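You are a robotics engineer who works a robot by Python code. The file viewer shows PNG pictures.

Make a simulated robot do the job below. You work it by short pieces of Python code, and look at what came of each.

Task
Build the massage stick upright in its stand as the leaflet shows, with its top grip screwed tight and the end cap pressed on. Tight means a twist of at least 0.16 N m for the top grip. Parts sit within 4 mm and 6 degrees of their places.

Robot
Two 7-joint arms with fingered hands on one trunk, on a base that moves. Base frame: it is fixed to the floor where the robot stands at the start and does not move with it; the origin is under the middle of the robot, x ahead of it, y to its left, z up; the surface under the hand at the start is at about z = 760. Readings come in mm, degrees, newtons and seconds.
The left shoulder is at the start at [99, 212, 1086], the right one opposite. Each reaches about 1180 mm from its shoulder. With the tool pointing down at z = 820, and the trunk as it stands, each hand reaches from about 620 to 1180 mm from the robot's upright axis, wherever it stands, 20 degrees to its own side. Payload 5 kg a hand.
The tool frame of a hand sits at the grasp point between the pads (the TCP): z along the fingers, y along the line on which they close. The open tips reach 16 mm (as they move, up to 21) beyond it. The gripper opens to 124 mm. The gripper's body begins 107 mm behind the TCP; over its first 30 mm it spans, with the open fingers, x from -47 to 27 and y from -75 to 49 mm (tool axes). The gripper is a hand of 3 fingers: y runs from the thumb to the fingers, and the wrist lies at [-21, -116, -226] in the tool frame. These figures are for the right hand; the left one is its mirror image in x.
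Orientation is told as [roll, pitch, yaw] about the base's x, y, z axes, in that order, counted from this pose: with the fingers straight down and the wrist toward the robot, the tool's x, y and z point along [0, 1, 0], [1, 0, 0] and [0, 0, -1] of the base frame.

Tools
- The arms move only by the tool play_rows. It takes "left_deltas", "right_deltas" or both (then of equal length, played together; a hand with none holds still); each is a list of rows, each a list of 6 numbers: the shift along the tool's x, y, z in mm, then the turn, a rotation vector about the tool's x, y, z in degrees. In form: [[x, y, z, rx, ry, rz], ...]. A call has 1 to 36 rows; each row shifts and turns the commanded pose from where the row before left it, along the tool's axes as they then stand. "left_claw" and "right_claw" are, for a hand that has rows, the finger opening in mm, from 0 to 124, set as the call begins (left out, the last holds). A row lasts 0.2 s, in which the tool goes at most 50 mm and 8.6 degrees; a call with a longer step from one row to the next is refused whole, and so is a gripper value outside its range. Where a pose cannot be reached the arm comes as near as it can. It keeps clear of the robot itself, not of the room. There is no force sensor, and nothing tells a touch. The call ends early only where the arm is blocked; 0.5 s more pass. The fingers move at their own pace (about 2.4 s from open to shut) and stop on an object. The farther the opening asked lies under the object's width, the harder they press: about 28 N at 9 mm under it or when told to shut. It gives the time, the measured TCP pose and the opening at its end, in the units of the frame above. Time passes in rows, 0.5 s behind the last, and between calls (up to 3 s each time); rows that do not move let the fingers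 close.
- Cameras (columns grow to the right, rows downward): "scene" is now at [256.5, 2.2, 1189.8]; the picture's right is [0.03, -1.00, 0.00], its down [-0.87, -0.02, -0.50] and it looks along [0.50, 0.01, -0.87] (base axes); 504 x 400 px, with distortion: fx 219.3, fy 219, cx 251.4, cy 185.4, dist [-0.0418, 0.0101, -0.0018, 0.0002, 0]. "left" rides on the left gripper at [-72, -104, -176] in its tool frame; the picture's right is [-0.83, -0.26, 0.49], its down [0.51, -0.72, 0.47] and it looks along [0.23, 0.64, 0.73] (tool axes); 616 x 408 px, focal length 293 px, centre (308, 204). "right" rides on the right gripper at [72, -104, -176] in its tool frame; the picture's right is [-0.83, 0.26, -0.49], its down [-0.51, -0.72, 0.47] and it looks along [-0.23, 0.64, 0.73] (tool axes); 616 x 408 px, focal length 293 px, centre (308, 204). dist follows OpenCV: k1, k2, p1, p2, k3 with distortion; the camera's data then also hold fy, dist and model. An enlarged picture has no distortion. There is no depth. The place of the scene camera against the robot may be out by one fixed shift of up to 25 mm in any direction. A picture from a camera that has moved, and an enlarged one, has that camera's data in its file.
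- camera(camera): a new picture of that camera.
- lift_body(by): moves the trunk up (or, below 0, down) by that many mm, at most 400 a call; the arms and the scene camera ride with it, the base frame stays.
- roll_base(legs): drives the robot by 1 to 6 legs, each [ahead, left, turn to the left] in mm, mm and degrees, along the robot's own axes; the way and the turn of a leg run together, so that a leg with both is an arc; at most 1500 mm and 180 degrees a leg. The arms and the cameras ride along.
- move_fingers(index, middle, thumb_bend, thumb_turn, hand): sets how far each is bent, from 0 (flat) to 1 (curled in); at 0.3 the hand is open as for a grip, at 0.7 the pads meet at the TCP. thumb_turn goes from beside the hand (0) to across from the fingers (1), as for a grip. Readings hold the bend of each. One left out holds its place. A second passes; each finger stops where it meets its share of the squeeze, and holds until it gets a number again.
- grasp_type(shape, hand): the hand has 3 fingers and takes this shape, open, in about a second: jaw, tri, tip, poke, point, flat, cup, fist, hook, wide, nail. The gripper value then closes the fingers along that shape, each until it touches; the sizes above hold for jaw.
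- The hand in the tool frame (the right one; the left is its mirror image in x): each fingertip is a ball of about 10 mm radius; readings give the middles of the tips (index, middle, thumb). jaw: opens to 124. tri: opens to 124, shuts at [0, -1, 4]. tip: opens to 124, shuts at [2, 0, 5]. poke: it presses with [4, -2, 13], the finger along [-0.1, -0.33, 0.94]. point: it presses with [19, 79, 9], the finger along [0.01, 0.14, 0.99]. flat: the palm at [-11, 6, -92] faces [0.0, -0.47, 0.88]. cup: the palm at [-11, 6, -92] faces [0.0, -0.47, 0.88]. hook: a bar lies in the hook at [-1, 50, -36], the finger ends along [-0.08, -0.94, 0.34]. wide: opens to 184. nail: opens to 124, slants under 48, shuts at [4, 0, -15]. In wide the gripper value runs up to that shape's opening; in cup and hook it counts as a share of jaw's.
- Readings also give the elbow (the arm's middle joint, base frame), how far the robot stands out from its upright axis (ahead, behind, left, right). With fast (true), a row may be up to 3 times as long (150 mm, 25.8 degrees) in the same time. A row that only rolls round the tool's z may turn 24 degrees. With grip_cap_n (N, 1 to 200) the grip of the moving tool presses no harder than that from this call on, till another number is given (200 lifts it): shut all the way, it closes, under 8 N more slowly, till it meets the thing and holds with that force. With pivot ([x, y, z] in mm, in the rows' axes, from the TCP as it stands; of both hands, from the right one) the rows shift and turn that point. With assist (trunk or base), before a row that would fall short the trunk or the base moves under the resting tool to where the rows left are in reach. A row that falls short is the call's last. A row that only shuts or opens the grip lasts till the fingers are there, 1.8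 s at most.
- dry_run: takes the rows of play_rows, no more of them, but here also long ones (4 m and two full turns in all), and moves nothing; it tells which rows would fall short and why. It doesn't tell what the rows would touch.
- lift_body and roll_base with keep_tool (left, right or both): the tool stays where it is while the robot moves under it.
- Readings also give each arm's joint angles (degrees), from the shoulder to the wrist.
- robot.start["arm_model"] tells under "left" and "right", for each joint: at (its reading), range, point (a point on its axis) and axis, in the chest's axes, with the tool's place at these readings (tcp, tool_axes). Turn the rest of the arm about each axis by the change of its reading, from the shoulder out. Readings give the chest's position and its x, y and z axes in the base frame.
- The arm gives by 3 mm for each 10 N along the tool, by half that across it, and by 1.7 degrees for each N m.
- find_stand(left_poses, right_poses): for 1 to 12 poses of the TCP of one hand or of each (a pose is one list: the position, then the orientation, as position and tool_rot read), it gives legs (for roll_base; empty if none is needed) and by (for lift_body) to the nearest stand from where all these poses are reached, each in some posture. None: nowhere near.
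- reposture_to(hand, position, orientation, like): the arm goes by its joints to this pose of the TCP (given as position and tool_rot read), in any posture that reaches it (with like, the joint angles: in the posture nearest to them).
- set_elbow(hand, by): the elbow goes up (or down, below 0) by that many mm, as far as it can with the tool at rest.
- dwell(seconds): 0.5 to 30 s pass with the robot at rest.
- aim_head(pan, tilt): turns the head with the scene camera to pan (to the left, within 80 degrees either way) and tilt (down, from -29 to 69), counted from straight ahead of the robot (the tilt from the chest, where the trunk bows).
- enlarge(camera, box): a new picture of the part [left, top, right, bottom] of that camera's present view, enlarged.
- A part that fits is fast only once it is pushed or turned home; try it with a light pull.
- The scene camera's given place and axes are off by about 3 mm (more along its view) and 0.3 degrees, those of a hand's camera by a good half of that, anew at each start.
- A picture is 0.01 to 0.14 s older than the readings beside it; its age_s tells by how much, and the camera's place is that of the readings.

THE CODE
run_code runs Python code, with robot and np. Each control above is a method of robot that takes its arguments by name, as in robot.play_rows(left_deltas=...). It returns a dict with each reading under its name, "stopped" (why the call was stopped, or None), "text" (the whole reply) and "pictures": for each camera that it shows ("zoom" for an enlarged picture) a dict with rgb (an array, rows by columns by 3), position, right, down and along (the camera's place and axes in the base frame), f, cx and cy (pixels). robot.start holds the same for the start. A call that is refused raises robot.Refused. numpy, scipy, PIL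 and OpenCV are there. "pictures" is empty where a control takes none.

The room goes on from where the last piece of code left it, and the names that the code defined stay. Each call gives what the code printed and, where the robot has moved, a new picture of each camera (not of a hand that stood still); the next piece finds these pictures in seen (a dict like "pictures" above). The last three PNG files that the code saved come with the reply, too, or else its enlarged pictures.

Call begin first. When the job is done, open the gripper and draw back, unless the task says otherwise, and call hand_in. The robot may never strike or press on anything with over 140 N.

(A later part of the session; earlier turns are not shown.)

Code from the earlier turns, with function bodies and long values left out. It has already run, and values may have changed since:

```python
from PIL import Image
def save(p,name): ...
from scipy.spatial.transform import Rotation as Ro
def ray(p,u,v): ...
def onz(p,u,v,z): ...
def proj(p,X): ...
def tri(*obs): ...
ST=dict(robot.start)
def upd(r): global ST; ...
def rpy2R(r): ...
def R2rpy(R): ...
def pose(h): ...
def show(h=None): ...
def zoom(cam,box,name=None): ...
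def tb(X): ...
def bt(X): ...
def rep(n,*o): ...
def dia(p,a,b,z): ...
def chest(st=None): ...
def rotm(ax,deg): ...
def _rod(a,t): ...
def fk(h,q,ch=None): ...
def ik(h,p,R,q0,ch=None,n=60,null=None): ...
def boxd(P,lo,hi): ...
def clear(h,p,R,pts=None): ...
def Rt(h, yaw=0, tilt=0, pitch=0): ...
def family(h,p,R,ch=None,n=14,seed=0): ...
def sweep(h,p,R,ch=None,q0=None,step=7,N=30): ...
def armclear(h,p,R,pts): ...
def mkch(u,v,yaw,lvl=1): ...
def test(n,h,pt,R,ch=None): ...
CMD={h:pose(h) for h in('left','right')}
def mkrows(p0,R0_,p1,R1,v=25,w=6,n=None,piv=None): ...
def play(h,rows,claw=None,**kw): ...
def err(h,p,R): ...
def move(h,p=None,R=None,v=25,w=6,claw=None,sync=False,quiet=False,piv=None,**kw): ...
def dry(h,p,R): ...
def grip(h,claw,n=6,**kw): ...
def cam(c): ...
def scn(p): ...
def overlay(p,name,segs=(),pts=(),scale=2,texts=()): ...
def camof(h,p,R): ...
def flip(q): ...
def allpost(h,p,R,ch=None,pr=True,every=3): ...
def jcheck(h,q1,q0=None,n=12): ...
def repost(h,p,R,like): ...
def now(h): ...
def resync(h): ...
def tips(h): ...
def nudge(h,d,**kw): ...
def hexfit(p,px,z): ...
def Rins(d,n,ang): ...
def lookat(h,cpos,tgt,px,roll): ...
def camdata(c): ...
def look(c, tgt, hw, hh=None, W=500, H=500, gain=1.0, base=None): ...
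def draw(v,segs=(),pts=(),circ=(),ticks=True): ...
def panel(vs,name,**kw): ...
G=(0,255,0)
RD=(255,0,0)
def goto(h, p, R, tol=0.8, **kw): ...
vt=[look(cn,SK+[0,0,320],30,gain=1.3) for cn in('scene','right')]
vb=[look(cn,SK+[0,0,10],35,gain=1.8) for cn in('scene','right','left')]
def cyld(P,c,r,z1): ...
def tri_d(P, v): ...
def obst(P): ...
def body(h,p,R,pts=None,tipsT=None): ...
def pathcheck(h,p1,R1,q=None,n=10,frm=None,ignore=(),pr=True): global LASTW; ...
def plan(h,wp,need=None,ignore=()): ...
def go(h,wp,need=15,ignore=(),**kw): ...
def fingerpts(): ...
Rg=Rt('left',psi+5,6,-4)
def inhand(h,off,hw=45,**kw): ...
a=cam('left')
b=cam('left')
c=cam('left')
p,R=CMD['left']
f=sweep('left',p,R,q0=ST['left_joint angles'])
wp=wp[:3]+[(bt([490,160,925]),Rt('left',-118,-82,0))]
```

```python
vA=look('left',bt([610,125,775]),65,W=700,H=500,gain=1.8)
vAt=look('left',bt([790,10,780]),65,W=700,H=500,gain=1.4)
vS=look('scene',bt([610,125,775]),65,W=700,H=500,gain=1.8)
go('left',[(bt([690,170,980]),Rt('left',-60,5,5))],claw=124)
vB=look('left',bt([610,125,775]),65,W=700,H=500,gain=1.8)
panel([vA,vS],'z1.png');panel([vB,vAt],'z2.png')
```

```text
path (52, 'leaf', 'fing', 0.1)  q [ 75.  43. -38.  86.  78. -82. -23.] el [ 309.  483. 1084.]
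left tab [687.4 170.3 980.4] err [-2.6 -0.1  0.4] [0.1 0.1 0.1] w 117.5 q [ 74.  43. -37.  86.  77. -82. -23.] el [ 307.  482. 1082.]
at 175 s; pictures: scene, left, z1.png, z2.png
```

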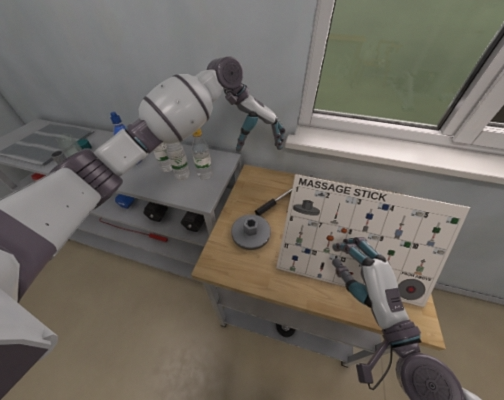

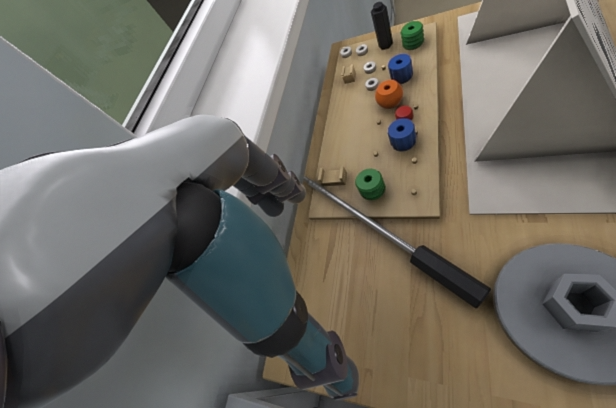

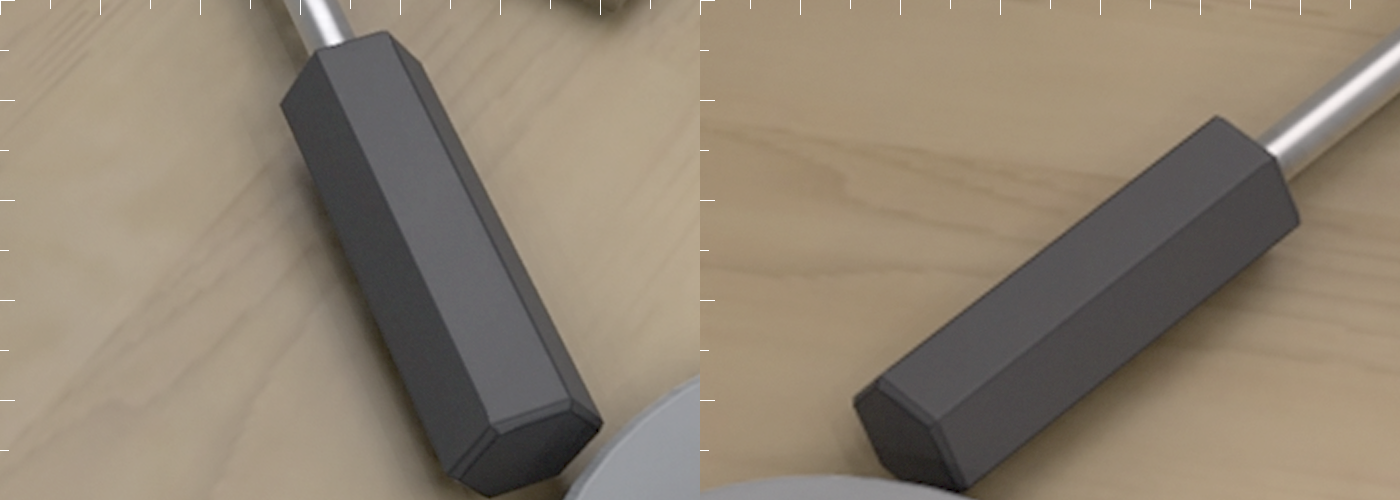

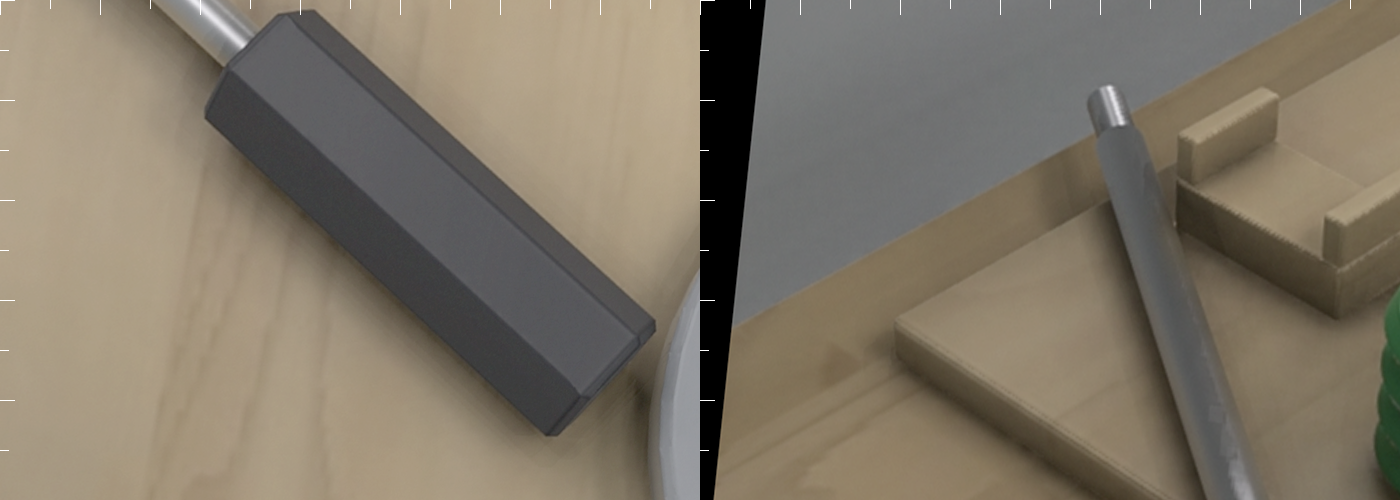

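```python
E1=rep('end top L',(vA,489,423),(vS,180,378),(vB,581,392))
E2=rep('end top R',(vA,571,398),(vS,237,420),(vB,640,335))
F1=rep('front top L',(vA,319,52),(vS,517,117),(vB,229,69))
F2=rep('front top R',(vA,389,33),(vS,575,157),(vB,289,16))
print('tip',tb(onz(vAt,403,97,774)))
RE=tb((E1+E2)/2)-[0,0,12.5];RF=tb((F1+F2)/2)-[0,0,12.5];rd=(RF-RE)/np.linalg.norm(RF-RE);print(RE,RF,rd*100)
psi=np.degrees(np.arctan2(rd[1],rd[0]))+90;print(psi)
TIPS=False
g2=RF-rd*(24+30)+[0,0,15]
Rg=Rt('left',psi,0,30)
print(clear('left',bt(g2),Rg)[:3])
fs=allpost('left',bt(g2),Rg,every=4)
```

```text
end top L [536.4 230.8 786.9] tab [565.2 147.  786.9] [0.5, 0.2, 0.5]
end top R [529.6 217.8 788.1] tab [556.4 135.2 788.1] [0.6, 0.3, 0.5]
front top L [614.4 193.5 788.3] tab [636.6  98.3 788.3] [0.5, 0.2, 0.4]
front top R [607.7 180.5 788.6] tab [628.   86.5 788.6] [0.5, 0.6, 0.2]
tip [826.8 -40.3 774. ]
[560.8 141.1 775. ] [632.3  92.4 775.9] [ 82.6 -56.3   1.1]
55.743087006057806
[(27, 'table', 'fing'), (60, 'stand', 'fing'), (73, 'leaf', 'wrist')]
family
   [ 127.   34. -143.   97.   91.  -48.  124.] el [ 399.  406. 1354.] (109, 'leaf')
   [ 116.   42. -125.   97.   81.  -61.  122.] el [ 377.  460. 1283.] (112, 'leaf')
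   [ 102.   47. -105.   97.   73.  -72.  120.] el [ 353.  489. 1211.] (105, 'bottles')
   [ 88.  48. -85.  97.  65. -82. 116.] el [ 326.  497. 1140.] (101, 'bottles')
   [ 74.  45. -65.  97.  57. -91. 111.] el [ 297.  487. 1069.] (107, 'bottles')
   [  62.   39.  -46.   97.   46. -100.  103.] el [265. 456. 998.] (103, 'leaf')
   [  53.   29.  -30.   97.   33. -109.   93.] el [233. 401. 932.] (96, 'leaf')
family
   [ 128.   32. -146.   97.  -87.   46.  -57.] el [ 402.  393. 1366.] (108, 'leaf')
   [ 118.   41. -128.   97.  -97.   59.  -57.] el [ 382.  452. 1296.] (111, 'leaf')
   [ 105.   46. -109.   97. -106.   70.  -60.] el [ 357.  485. 1224.] (107, 'bottles')
   [  91.   48.  -89.   97. -113.   80.  -63.] el [ 331.  497. 1153.] (101, 'bottles')
   [  76.   46.  -69.   97. -122.   89.  -68.] el [ 303.  491. 1083.] (106, 'bottles')
   [  64.   40.  -50.   97. -132.   99.  -75.] el [ 271.  464. 1011.] (104, 'leaf')
   [  54.   31.  -33.   97. -144.  107.  -85.] el [239. 413. 943.] (97, 'leaf')
   [  48.   20.  -18.   97. -159.  113.  -97.] el [209. 340. 892.] (87, 'table')
family
   [  46.   -8.   10.   97.  161.  114. -131.] el [172. 127. 864.] (34, 'leaf')
   [  50.  -20.   23.   97.  145.  108. -144.] el [174.  35. 896.] (7, 'leaf')
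at 175 s; pictures: none, as the robot has not moved
```

```python
RE[2]=774.5;RF[2]=774.8;rd=(RF-RE)/np.linalg.norm(RF-RE)
dT=np.array([-1,0,0.]);nT=np.array([0,1.,0])
def between(Ra,Rb,s): return Ra@Ro.from_rotvec(Ro.from_matrix(Ra.T@Rb).as_rotvec()*s).as_matrix()
for ang in(32,-28):
  Ri=Rins(dT,nT,ang)
  wp=[(bt(g2+[0,5,40]),Rg),(bt([585,150,870]),between(Rg,Ri,.33)),(bt([560,160,900]),between(Rg,Ri,.66)),(bt([530,150,905]),Ri),(bt([483,142,905]),Ri),(bt([483,142,850]),Ri)]
  for q0 in([88,48,-85,97,65,-82,116],[62,39,-46,97,46,-100,103]):
    q=ik('left',bt(g2),Rg,q0)[0];frm=(bt(g2),Rg);print(ang,q0)
    for pp,RR in wp: q=pathcheck('left',pp,RR,q=q,frm=frm,n=5);frm=(pp,RR)
```

```text
32 [88, 48, -85, 97, 65, -82, 116]
path (35, 'table', 'fing', 0.2)  q [ 90.  49. -84.  99.  67. -85. 116.] el [ 325.  507. 1158.]
path (74, 'table', 'fing', 0.2)  q [ 82.  64. -80. 117.  45. -60. 130.] el [ 233.  599. 1168.]
path (88, 'cart', 'fing', 0.2)  q [ 64.  72. -74. 124.  -3. -40. 165.] el [ 151.  642. 1157.]
path (60, 'table', 'wrist', 1.0)  q [  7.  36. -11. 118. -51. -12. 171.] el [-69. 505. 900.]
path (60, 'table', 'wrist', 0.2)  q [  1.  34.  -9. 123. -54. -12. 170.] el [-116.  496.  901.]
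path (9, 'table', 'wrist', 1.0)  q [ -0.  22.  -3. 116. -61.   0. 170.] el [-151.  418.  863.]
32 [62, 39, -46, 97, 46, -100, 103]
path (35, 'table', 'fing', 0.2)  q [  64.   40.  -45.   99.   48. -104.  104.] el [ 272.  462. 1010.]
path (74, 'table', 'fing', 0.2)  q [ 47.  52. -35. 117.  40. -76. 111.] el [ 171.  556. 1014.]
path (88, 'cart', 'fing', 0.2)  q [ 23.  55. -22. 124.  15. -43. 126.] el [  53.  596. 1001.]
path (60, 'table', 'wrist', 1.0)  q [  6.  29.  -5. 118. -15.  -7. 131.] el [-93. 459. 873.]
path (60, 'table', 'wrist', 0.2)  q [ -0.  26.  -3. 123. -17.  -7. 130.] el [-141.  449.  876.]
path (9, 'table', 'wrist', 1.0)  q [ -0.  22.  -3. 116. -19.   0. 128.] el [-151.  419.  863.]
-28 [88, 48, -85, 97, 65, -82, 116]
path (35, 'table', 'fing', 0.2)  q [ 90.  49. -84.  99.  67. -85. 116.] el [ 325.  507. 1158.]
path (70, 'table', 'fing', 0.2)  q [ 82.  64. -77. 106.  76. -50.  92.] el [ 231.  600. 1169.]
path (56, 'bottles', 'flange', 1.0)  q [ 63.  69. -64. 101. 127. -30.  29.] el [ 169.  629. 1143.]
path (20, 'cart', 'wrist', 1.0)  q [ 44.  55. -40.  86. 158. -55. -19.] el [ 147.  573. 1019.]
path (20, 'cart', 'wrist', 0.2)  q [ 38.  58. -39.  93. 160. -51. -21.] el [ 117.  594. 1027.]
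path (-28, 'cart', 'wrist', 1.0)  q [ 37.  54. -40.  87. 159. -54. -25.] el [ 118.  573. 1000.]
-28 [62, 39, -46, 97, 46, -100, 103]
path (35, 'table', 'fing', 0.2)  q [  64.   40.  -45.   99.   48. -104.  104.] el [ 272.  462. 1010.]
path (70, 'table', 'fing', 0.2)  q [ 49.  51. -30. 106.  64. -72.  83.] el [ 181.  551. 1015.]
path (56, 'bottles', 'flange', 1.0)  q [ 34.  51. -16. 101.  97. -53.  43.] el [108. 566. 987.]
path (20, 'cart', 'wrist', 1.0)  q [ 31.  35.  -6.  86. 124. -70.   2.] el [ 96. 471. 899.]
path (20, 'cart', 'wrist', 0.2)  q [ 25.  35.  -4.  93. 124. -67.   3.] el [ 53. 484. 895.]
path (-28, 'cart', 'wrist', 1.0)  q [ 25.  33.  -5.  87. 124. -69.  -3.] el [ 52. 465. 883.]
at 175 s; pictures: none, as the robot has not moved
```

```python
cp,cR=chest()
def simpath(h,q,frm,wp,ch,n=5):
    out=[]
    for p1,R1 in wp:
        p0,R0_=frm;w=999
        for s in np.linspace(0,1,n+1)[1:]:
            p=p0+(p1-p0)*s;R=between(R0_,R1,s);q,ep,er,pts=ik(h,p,R,q,ch);w=min(w,clear(h,p,R,pts)[0][0] if ep<1 else -999)
        out.append((w,q.round().astype(int).tolist()[3:],int(pts[3][2])));frm=(p1,R1)
    return out
for tilt in(0,-8):
  Rg=Rt('left',psi,tilt,30);dT=Rg.T@bt(rd);Ri=Rins(dT,np.array([0,1.,0]),32)
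  wp=[(bt([585,150,870]),between(Rg,Ri,.33)),(bt([560,160,900]),between(Rg,Ri,.66)),(bt([530,150,905]),Ri),(bt([483,142,905]),Ri),(bt([483,142,858]),Ri)]
  for dx,dy,dz in[(0,0,0),(0,130,0),(0,-200,0),(100,0,0),(0,0,-150),(0,-150,-100)]:
    ch=(cp+[dx,dy,dz],cR)
    q=ik('left',bt(g2),Rg,[58,35,-40,97,40,-104,98],ch)[0]
    print(tilt,dx,dy,dz,simpath('left',q,(bt(g2),Rg),wp,ch))
```

```text
0 0 0 0 [(42, [117, 37, -80, 105], 972), (88, [125, 20, -46, 113], 949), (61, [118, 1, -7, 113], 866), (61, [123, -1, -7, 112], 870), (17, [117, -2, -1, 111], 864)]
0 0 130 0 [(42, [117, 27, -88, 113], 935), (88, [127, 4, -57, 124], 909), (61, [120, -32, -16, 136], 835), (61, [124, -35, -15, 135], 839), (17, [118, -39, -8, 135], 833)]
0 0 -200 0 [(42, [106, 55, -66, 89], 1052), (88, [112, 53, -31, 88], 1029), (61, [106, 59, 15, 81], 1018), (61, [112, 59, 15, 79], 1021), (17, [106, 56, 20, 81], 1014)]
0 100 0 0 [(42, [130, 36, -79, 112], 995), (88, [135, 12, -43, 122], 990), (61, [127, -9, -3, 121], 898), (61, [130, -10, -1, 119], 913), (17, [124, -11, 4, 118], 904)]
0 0 0 -150 [(42, [122, 50, -91, 111], 900), (88, [134, 31, -58, 122], 885), (54, [133, 0, -26, 126], 757), (57, [138, -3, -26, 126], 755), (17, [134, -5, -20, 124], 744)]
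0 0 -150 -100 [(42, [114, 55, -80, 94], 947), (88, [122, 50, -48, 92], 895), (61, [120, 54, -10, 79], 840), (61, [125, 53, -9, 79], 843), (17, [121, 53, -2, 77], 854)]
-8 0 0 0 [(43, [114, 40, -90, 104], 976), (91, [125, 25, -56, 112], 963), (81, [122, 3, -19, 115], 884), (72, [127, 1, -18, 114], 887), (38, [121, -1, -13, 113], 879)]
-8 0 130 0 [(43, [114, 32, -97, 112], 945), (91, [127, 12, -67, 122], 922), (81, [124, -25, -30, 136], 858), (72, [128, -29, -30, 135], 857), (38, [123, -33, -23, 137], 850)]
-8 0 -200 0 [(43, [104, 54, -76, 89], 1051), (91, [113, 53, -40, 91], 1047), (81, [110, 58, 0, 81], 1007), (72, [115, 56, 0, 80], 1007), (38, [110, 56, 7, 80], 1008)]
-8 100 0 0 [(43, [128, 40, -90, 111], 989), (91, [136, 19, -54, 120], 1003), (81, [131, -5, -15, 121], 919), (72, [134, -8, -13, 120], 932), (38, [129, -9, -7, 119], 921)]
-8 0 0 -150 [(43, [118, 58, -92, 115], 967), (91, [133, 38, -59, 132], 993), (81, [136, -18, -38, 165], 923), (72, [141, -22, -41, 167], 929), (38, [137, -29, -38, 168], 896)]
-8 0 -150 -100 [(43, [111, 55, -90, 94], 954), (91, [122, 51, -57, 96], 925), (81, [123, 50, -22, 84], 839), (72, [128, 49, -22, 84], 841), (38, [124, 49, -16, 81], 844)]
at 175 s; pictures: none, as the robot has not moved
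```

```python
TIPS=True
r=upd(robot.lift_body(by=-60,keep_tool='both'));show();resync('left');resync('right')
v=look('right',bt([482.5,141.8,785]),90,W=900,H=400,gain=1.5)
panel([v],'z1.png',circ=[(bt([482.5,141.8,777]),70,G),(bt([482.5,141.8,761]),70,RD)])
Rg1=Rt('left',psi,0,20)
g1=RF-rd*24
grip('left',42,n=1)
go('left',[(bt([650,150,940]),Rt('left',0,0,15)),(bt(g1+[0,10,90]),Rg1)],need=20,v=25,w=7);now('left')
```

```text
left [654.1, 272.0, 980.7] [-5.0, 5.1, -51.7] w 117.5 q [83.1, 44.4, -35.5, 90.2, 79.0, -87.2, -19.1] el [253.1, 532.5, 1038.9]
right [394.0, -55.6, 916.5] [26.7, -54.8, 14.5] w 20.5 q [39.2, 62.5, -54.3, 139.0, 117.5, 31.7, -61.7] el [11.3, -621.5, 982.3]
t 178.7 stopped None base [-130.1, -3.1, 0.1] chest [-72.8, 1.4, 1229.9] [0.878, 0.0, -0.4786]
left width 40.8 [0.58, 0.57, 0.58, 1.0] [[-7.9, 28.5, 4.6], [15.3, 30.7, 3.7], [-0.5, -28.5, 2.8]]
path (70, 'bottles', 'fore', 0.1)  q [  81.   43.  -42.  104.   49. -100.   48.] el [ 327.  480. 1019.]
path (78, 'leaf', 'wrist', 1.0)  q [  80.   40.  -51.  105.   47. -114.  109.] el [333. 452. 998.]
left tab [651.5 151.2 939.6] err [ 1.3  1.4 -0.4] [-0.3 -0.1  0.3] w 43.1 q [  80.   43.  -41.  104.   49. -100.   48.] el [ 323.  478. 1014.]
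left tab [614.  115.  863.5] err [ 1.6 -0.7 -1.2] [-0.1 -0.2  0.2] w 43.1 q [  85.   43.  -59.  105.   52. -110.  113.] el [ 342.  468. 1032.]
clear [(77, 'leaf', 'wrist'), (77, 'table', 'tip'), (86, 'stand', 'tip')] elz 1031.8
at 186 s; pictures: scene, left, z1.png
```

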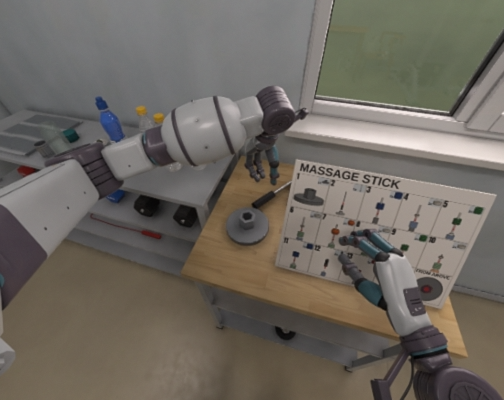

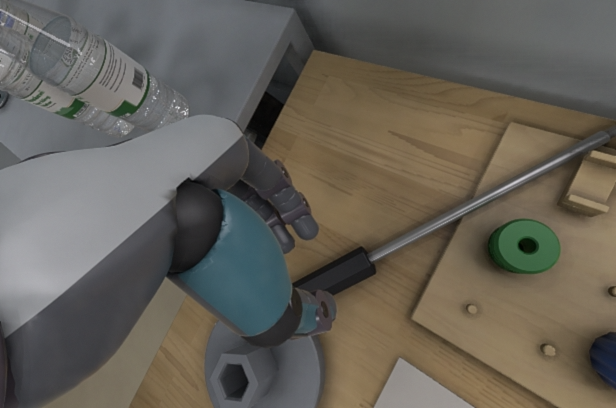

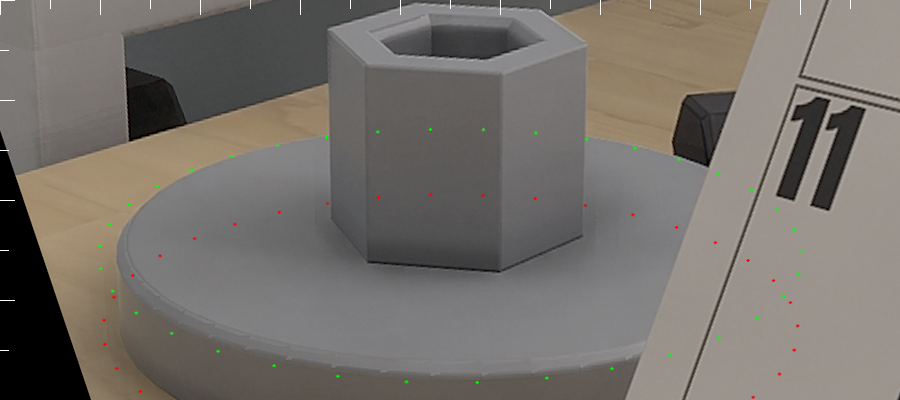

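```python
nh=np.array([np.cos(np.radians(psi)),np.sin(np.radians(psi)),0])
mid=g1+nh*2.4;mid[2]=780.5
gA=mid-tb(Rg1@[0,0,4])
go('left',[(bt(gA+[0,0,30]),Rg1)],need=5,claw=36,v=15)
e=err('left',*CMD['left'])[0]
move('left',bt(gA),v=6);print(tips('left'))
v1=look('left',bt(mid),50,W=600,gain=1.8);vs1=look('scene',bt(mid),50,W=600,gain=1.8)
panel([v1,vs1],'z1.png',segs=[(bt(RE),bt(RF),G)],pts=[(bt(t),RD) for t in tips('left')])
```

```text
path (28, 'table', 'tip', 1.0)  q [  83.   42.  -61.  102.   49. -106.  113.] el [ 336.  462. 1014.]
left tab [617.8 107.6 813.8] err [ 3.4 -0.9 -0.5] [-0.2  0.   0.1] w 33.9 q [  85.   42.  -64.  102.   51. -104.  114.] el [ 341.  464. 1028.]
left tab [616.5 109.3 784.1] err [ 1.9  0.6 -0.2] [-0.1 -0.2  0.2] w 34.2 q [  84.   42.  -65.  101.   50. -101.  115.] el [ 337.  465. 1019.]
[[636.5 124.6 769. ]
 [617.2 138.6 769.4]
 [600.3  85.3 790.9]]
at 189 s; pictures: scene, left, z1.png
```

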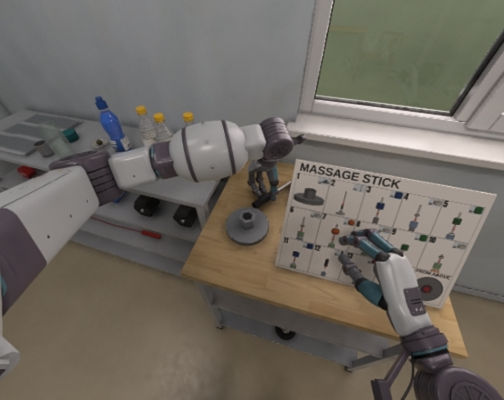

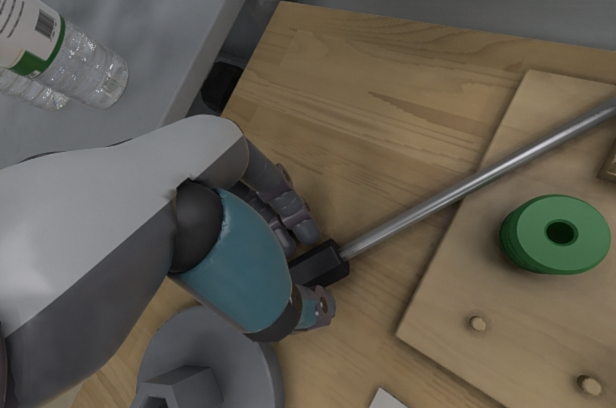

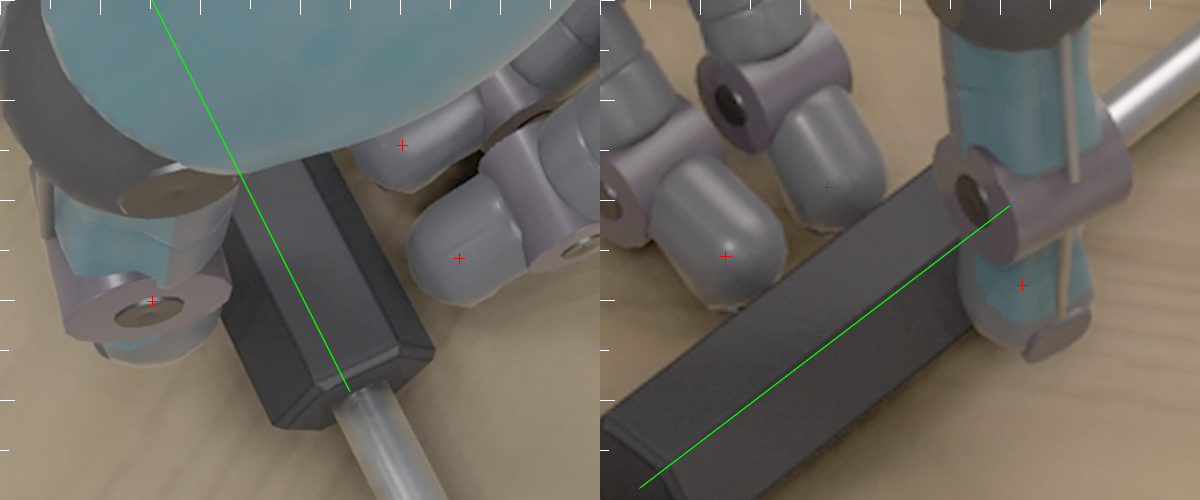

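```python
grip('left',0,n=2,grip_cap_n=14);print(tips('left'))
nudge('left',[0,0,23],v=8);print(ST['left_width'],tips('left'))
v1=look('left',bt(mid+[0,0,20]),60,W=600,gain=1.8);vs1=look('scene',bt(mid+[-20,10,20]),60,W=600,gain=1.8)
panel([v1,vs1],'z1.png',segs=[(bt(RE+[0,0,23]),bt(RF+[0,0,23]),G)],pts=[(bt(t),RD) for t in tips('left')])
```

```text
left width 22.4 [0.63, 0.63, 0.63, 1.0] [[-8.4, 21.3, 4.8], [16.1, 21.1, 4.3], [0.2, -20.0, 3.4]]
[[633.8 117.9 772.6]
 [613.5 131.6 773.1]
 [605.2  91.  788. ]]
left tab [616.3 110.4 805.9] err [ 1.5  1.6 -1.4] [-0.1 -0.2  0.2] w 10.7 q [  85.   43.  -64.  102.   51. -103.  114.] el [ 342.  466. 1025.]
10.7 [[630.8 115.9 795.2]
 [609.8 128.9 796.4]
 [608.8  98.6 807.7]]
at 191 s; pictures: scene, left, z1.png
```

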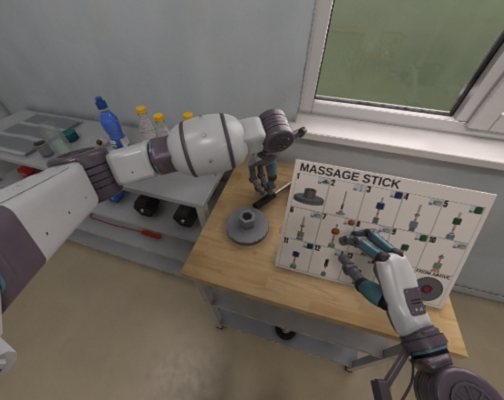

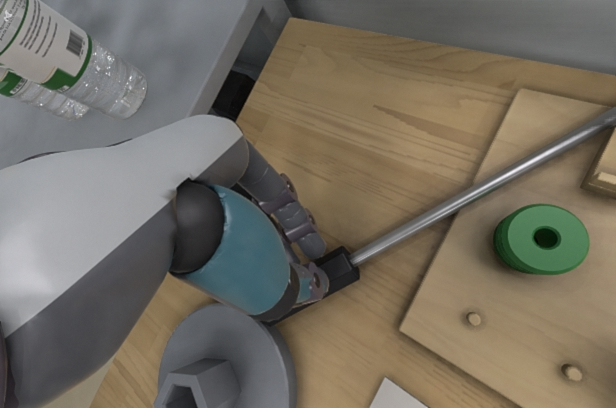

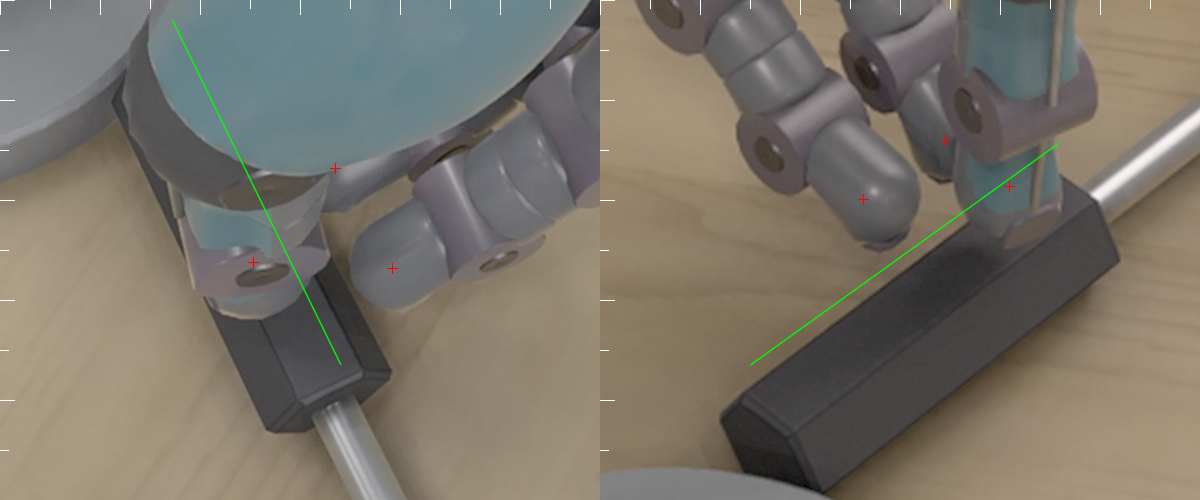

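```python
move('left',CMD['left'][0]+[0,0,70],claw=40)
vA=look('left',bt([600,115,780]),65,W=700,H=500,gain=1.8)
go('left',[(bt([640,140,920]),Rt('left',-10,0,15)),(bt([630,130,900]),Rt('left',-70,0,10)),(bt([615,115,860]),Rt('left',psi-180,0,0))],need=15,v=25,w=7);now('left')
vB=look('left',bt([600,115,780]),65,W=700,H=500,gain=1.8)
vS=look('scene',bt([600,115,780]),65,W=700,H=500,gain=1.8)
panel([vA,vB],'z1.png');panel([vS],'z2.png')
```

```text
left tab [615.6 110.7 877.7] err [0.8 1.8 0.4] [ 0.1 -0.3  0.2] w 38.7 q [  92.   44.  -66.  104.   57. -107.  116.] el [ 355.  474. 1070.]
path (82, 'leaf', 'cam', 0.7)  q [ 97.  52. -69. 105.  62. -83.  48.] el [ 331.  525. 1118.]
path (82, 'bottles', 'fore', 1.0)  q [ 95.  53. -68.  99.  86. -70. -20.] el [ 323.  531. 1109.]
path (24, 'bottles', 'fore', 1.0)  q [ 92.  45. -66.  84. 108. -87. -81.] el [ 353.  477. 1074.]
left tab [640.2 141.6 919.1] err [-0.1  1.6 -0.9] [ 0.1  0.1 -0.2] w 38.5 q [ 97.  52. -68. 105.  62. -83.  48.] el [ 331.  527. 1114.]
left tab [631.3 129.4 900.2] err [ 1.4 -0.4  0.2] [-0.3  0.1 -0.2] w 38.5 q [ 95.  53. -66.  99.  86. -70. -20.] el [ 323.  528. 1101.]
left tab [616.2 115.8 860.3] err [1.1 1.  0.3] [-0.3  0.  -0. ] w 38.5 q [ 92.  44. -65.  83. 108. -87. -81.] el [ 353.  477. 1070.]
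clear [(22, 'bottles', 'fore'), (81, 'stand', 'tip'), (84, 'leaf', 'knuckle')] elz 1070.3
at 199 s; pictures: scene, left, z1.png, z2.png
```

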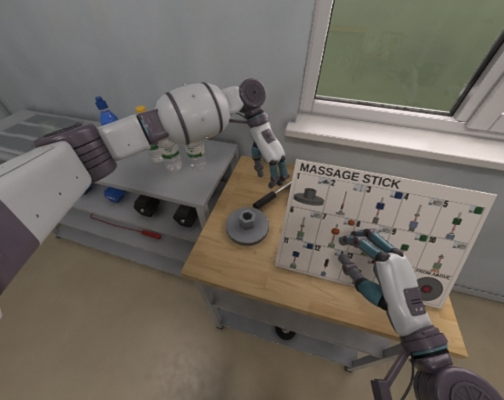

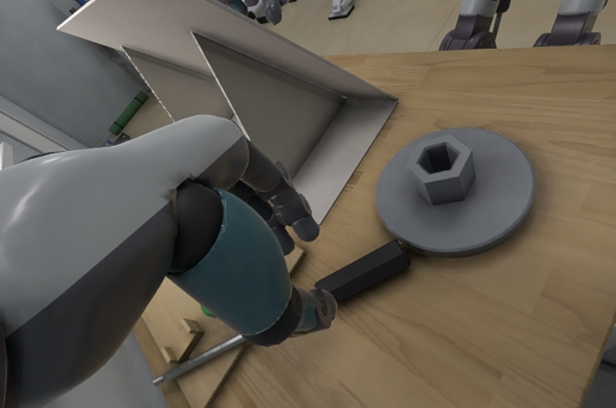

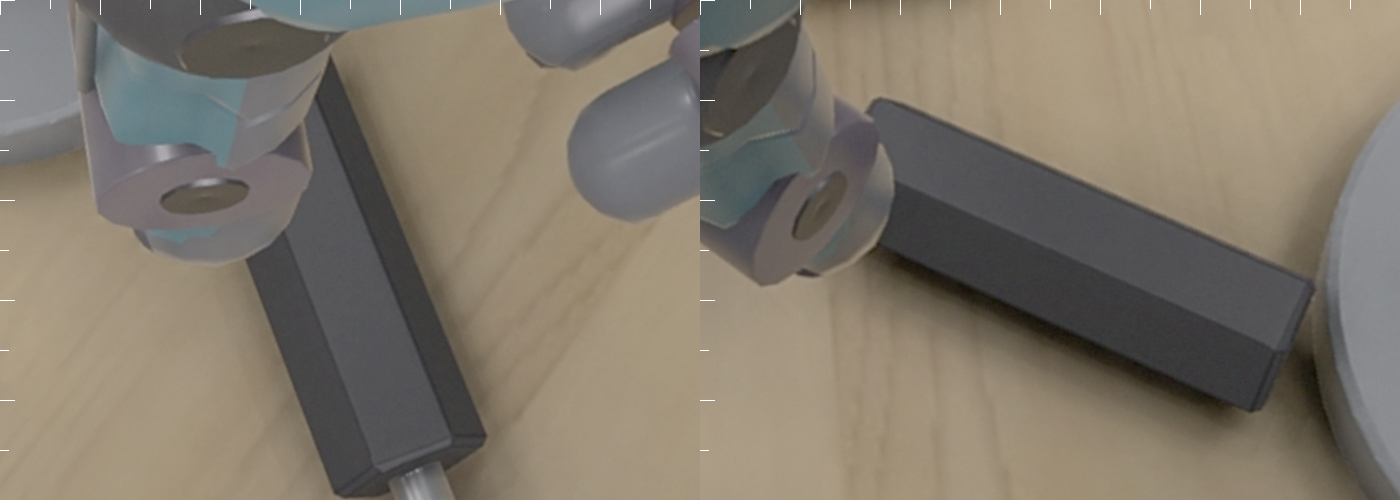

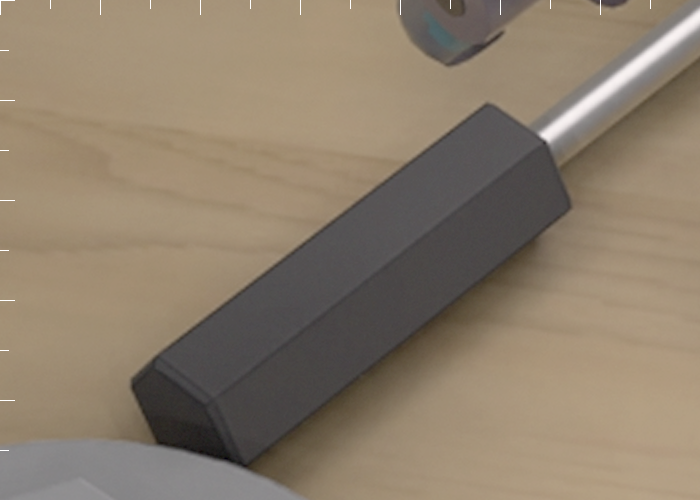

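```python
E1=rep('end top L',(vS,160,355),(vB,578,349))
E2=rep('end top R',(vS,217,399),(vB,608,281))
F1=rep('front top L',(vA,449,435),(vS,488,103))
F2=rep('front top R',(vA,372,459),(vS,545,142),(vB,181,100))
RE=tb((E1+E2)/2);RF=tb((F1+F2)/2);RE[2]=RF[2]=774.5;rd=(RF-RE)/np.linalg.norm(RF-RE);print(RE,RF,rd*100)
psi=np.degrees(np.arctan2(rd[1],rd[0]))+90;print(psi)
r=upd(robot.set_elbow(hand='left',by=170));resync('left');now('left')
Rg1=Rt('left',psi-180,0,-1.5)
mid=RF-rd*28;mid[2]=770.5
gA=mid-tb(Rg1@[0,0,4])
go('left',[(bt(gA+[0,0,30]),Rg1)],need=10,claw=38,v=15)
goto('left',bt(gA),Rg1,v=6);print(tips('left'));now('left')
v1=look('left',bt(mid),50,W=600,gain=1.8);vs1=look('scene',bt(mid),50,W=600,gain=1.8)
panel([v1,vs1],'z1.png',segs=[(bt(RE),bt(RF),G)],pts=[(bt(t),RD) for t in tips('left')])
```

```text
end top L [535.2 226.1 786.1] tab [563.2 142.5 786.1] [0.0, 0.0]
end top R [529.1 212.7 786.1] tab [555.2 130.2 786.1] [0.1, 0.1]
front top L [613.5 190.5 787.4] tab [635.3  95.5 787.4] [0.2, 0.2]
front top R [607.5 177.5 787.9] tab [627.4  83.6 787.9] [0.9, 0.7, 0.8]
[559.2 136.4 774.5] [631.3  89.5 774.5] [ 83.8 -54.5   0. ]
56.97363487735056
clear [(62, 'bottles', 'fore'), (80, 'stand', 'tip'), (83, 'table', 'tip')] elz 1239.3
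path (29, 'table', 'tip', 1.0)  q [ 120.   43. -116.   82.  138.  -62.  -96.] el [ 391.  463. 1212.]
left tab [606.7 106.9 804.8] err [-1.4  1.8  0.3] [-0.1  0.1  0.3] w 38.5 q [ 120.   44. -116.   82.  137.  -63.  -96.] el [ 388.  465. 1210.]
left tab [610.4 103.3 777.1] err [1.3 0.6 2.9] [0.2 0.1 0.3] w 38.5 q [ 118.   42. -117.   80.  138.  -61.  -98.] el [ 395.  451. 1200.]
[[587.7  84.8 772.9]
 [607.5  69.4 772.7]
 [626.3 128.4 774.1]]
clear [(2, 'table', 'tip'), (24, 'bottles', 'fore'), (38, 'stand', 'tip')] elz 1200.3
at 204 s; pictures: scene, left, z1.png
```

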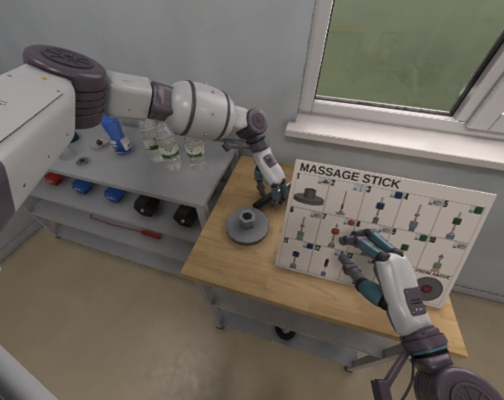

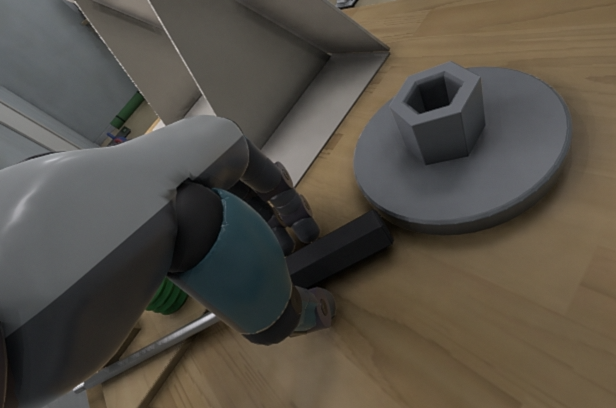

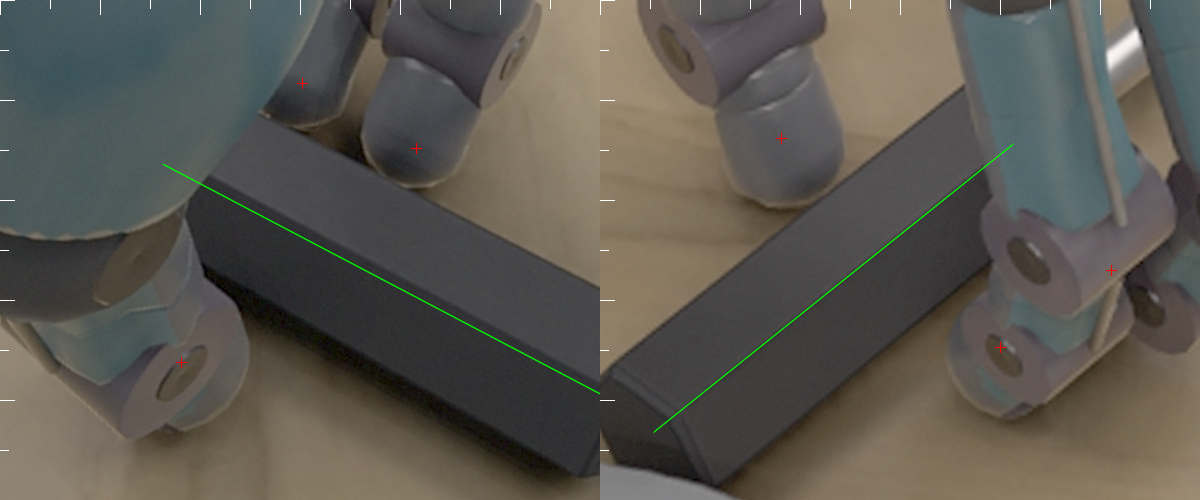

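```python
grip('left',0,n=2,grip_cap_n=22);print(tips('left'))
grip('left',None,n=4);print(tips('left'))
nudge('left',[0,0,24],v=6);print(ST['left_width'],ST['left_fingertips'])
v1=look('left',bt(mid+[-15,10,20]),60,W=600,gain=1.8);vs1=look('scene',bt(mid+[-20,10,20]),60,W=600,gain=1.8)
panel([v1,vs1],'z1.png',segs=[(bt(RE+[0,0,23]),bt(RF+[0,0,23]),G)],pts=[(bt(t),RD) for t in tips('left')])
```

```text
left width 23.7 [0.64, 0.63, 0.61, 1.0] [[-8.0, 18.7, 4.4], [14.9, 20.5, 3.8], [-0.3, -25.2, 4.5]]
[[593.1  93.1 772.9]
 [611.4  79.2 773.5]
 [623.4 125.8 772.1]]
left width 23.7 [0.64, 0.63, 0.61, 1.0] [[-8.0, 18.7, 4.4], [14.9, 20.5, 3.8], [-0.3, -25.2, 4.5]]
[[593.   93.1 772.9]
 [611.3  79.2 773.5]
 [623.3 125.8 772.1]]
left tab [610.  104.7 799.5] err [0.6 2.  1.3] [0.3 0.2 0.4] w 23.1 q [ 119.   43. -116.   82.  137.  -63.  -96.] el [ 390.  462. 1206.]
23.1 [[-7.8, 20.0, 5.3], [15.5, 20.5, 4.2], [-0.1, -23.5, 3.9]]
at 208 s; pictures: scene, left, z1.png
```

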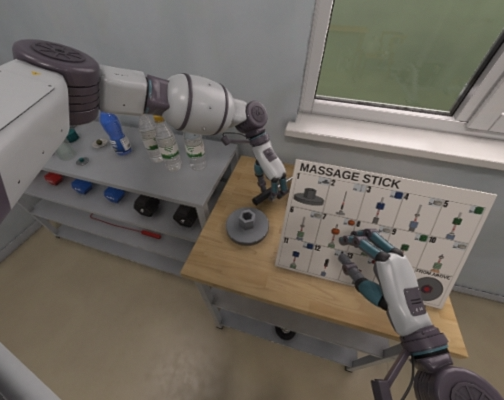

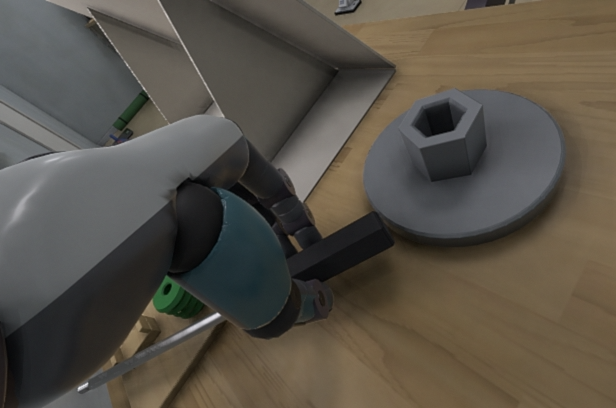

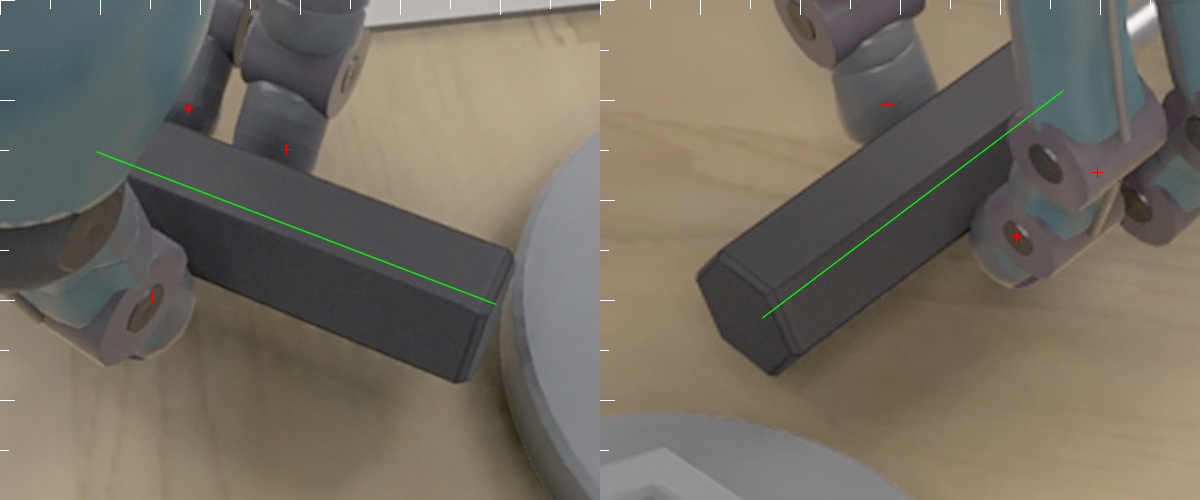

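```python
nudge('left',-rd*34+[0,0,1],v=9);print(ST['left_width'],ST['left_fingertips'])
nudge('left',[0,0,-10],v=4);print(ST['left_width'],ST['left_fingertips'])
v0=look('scene',bt(mid+[-45,25,12]),60,W=600,gain=1.8)
grip('left',26,n=1);grip('left',44,n=2)
v1=look('left',bt(mid+[-45,25,12]),60,W=600,gain=1.8);vs1=look('scene',bt(mid+[-45,25,12]),60,W=600,gain=1.8)
panel([v0,vs1,v1],'z1.png')
```

```text
left tab [580.2 123.6 799.2] err [-0.7  2.1  0. ] [0.3 0.1 0.4] w 23.1 q [ 121.   47. -118.   88.  136.  -60.  -95.] el [ 376.  488. 1215.]
23.1 [[-7.8, 20.0, 5.3], [15.5, 20.5, 4.2], [-0.1, -23.5, 3.9]]
left tab [579.3 123.8 791. ] err [-1.6  2.2  1.8] [0.2 0.2 0.4] w 23.0 q [ 120.   46. -118.   87.  136.  -60.  -96.] el [ 376.  488. 1209.]
23.0 [[-7.9, 18.7, 4.9], [14.6, 21.5, 4.0], [-0.1, -23.5, 3.9]]
left width 25.3 [0.63, 0.62, 0.61, 1.0] [[-8.3, 19.9, 5.1], [16.0, 21.6, 5.1], [-0.2, -26.3, 4.6]]
left width 43.7 [0.56, 0.56, 0.56, 1.0] [[-7.9, 32.3, 5.2], [15.7, 30.6, 4.8], [-0.6, -32.8, 4.1]]
at 212 s; pictures: scene, left, z1.png
```

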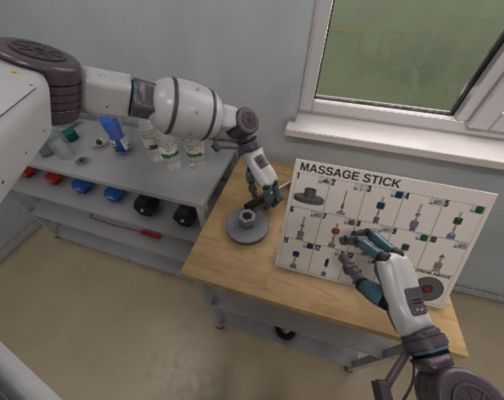

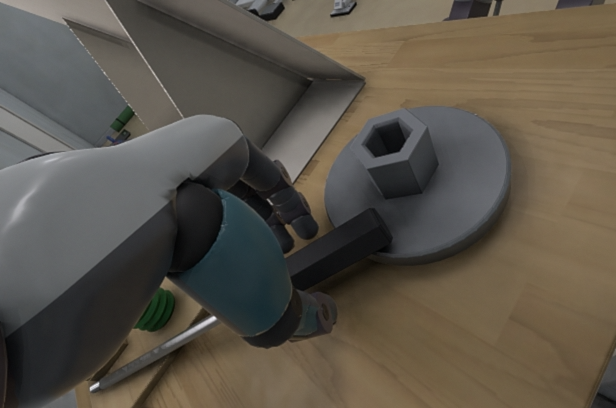

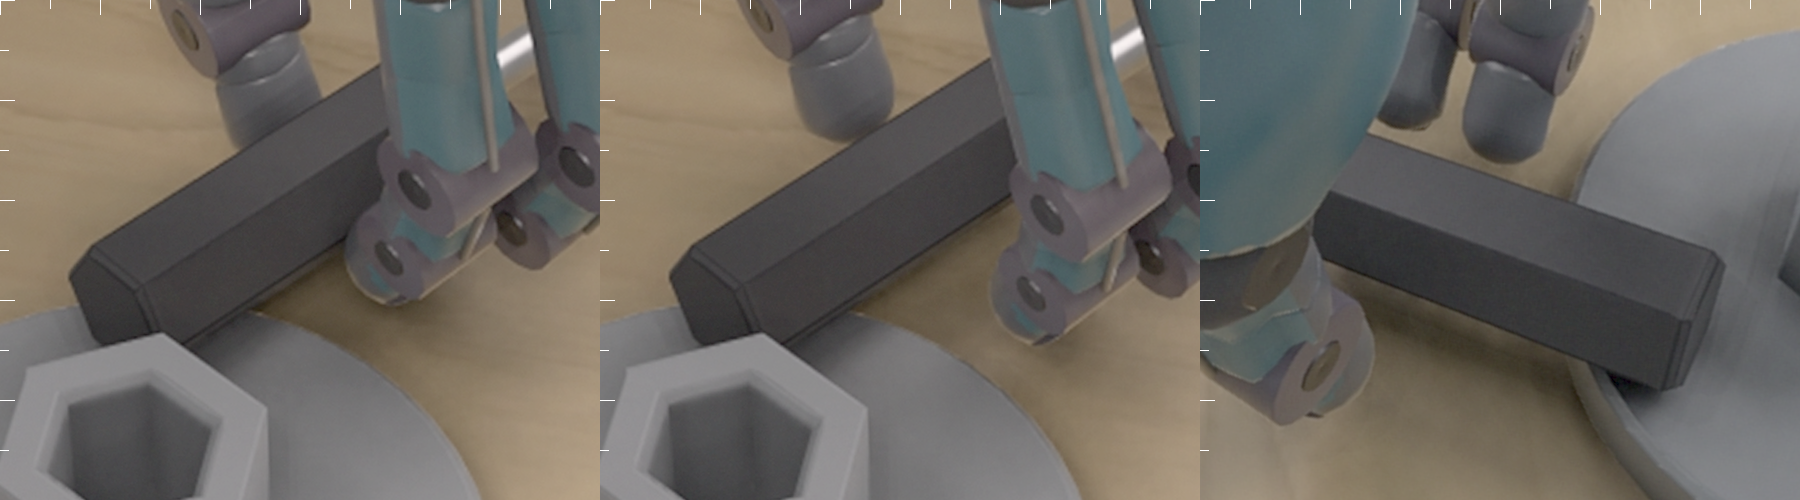

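```python
nudge('left',[0,0,75],v=15)
c=mid+[-35,22,15]
vA=look('left',bt(c),60,W=700,H=500,gain=1.8)
go('left',[(bt([640,150,900]),Rt('left',-60,15,10))],need=15,v=25,w=7)
vB=look('left',bt(c),60,W=700,H=500,gain=1.8)
vS=look('scene',bt(c),60,W=700,H=500,gain=1.8)
vT=look('left',bt([790,-5,775]),40,W=700,H=500)
panel([vA,vB],'z1.png');panel([vS,vT],'z2.png')
```

```text
left tab [581.6 121.7 866.2] err [1.  0.5 2. ] [0.3 0.1 0.4] w 43.7 q [ 127.   48. -117.   91.  137.  -64.  -92.] el [ 367.  501. 1245.]
path (68, 'stand', 'tip', 0.1)  q [ 139.   48. -132.   90.  135.  -45.  -32.] el [ 354.  501. 1313.]
left tab [638.9 151.6 899.5] err [-1.3  1.4 -0.5] [-0.1  0.2 -0. ] w 43.7 q [ 135.   51. -123.   90.  128.  -50.  -28.] el [ 348.  519. 1276.]
at 216 s; pictures: scene, left, z1.png, z2.png
```

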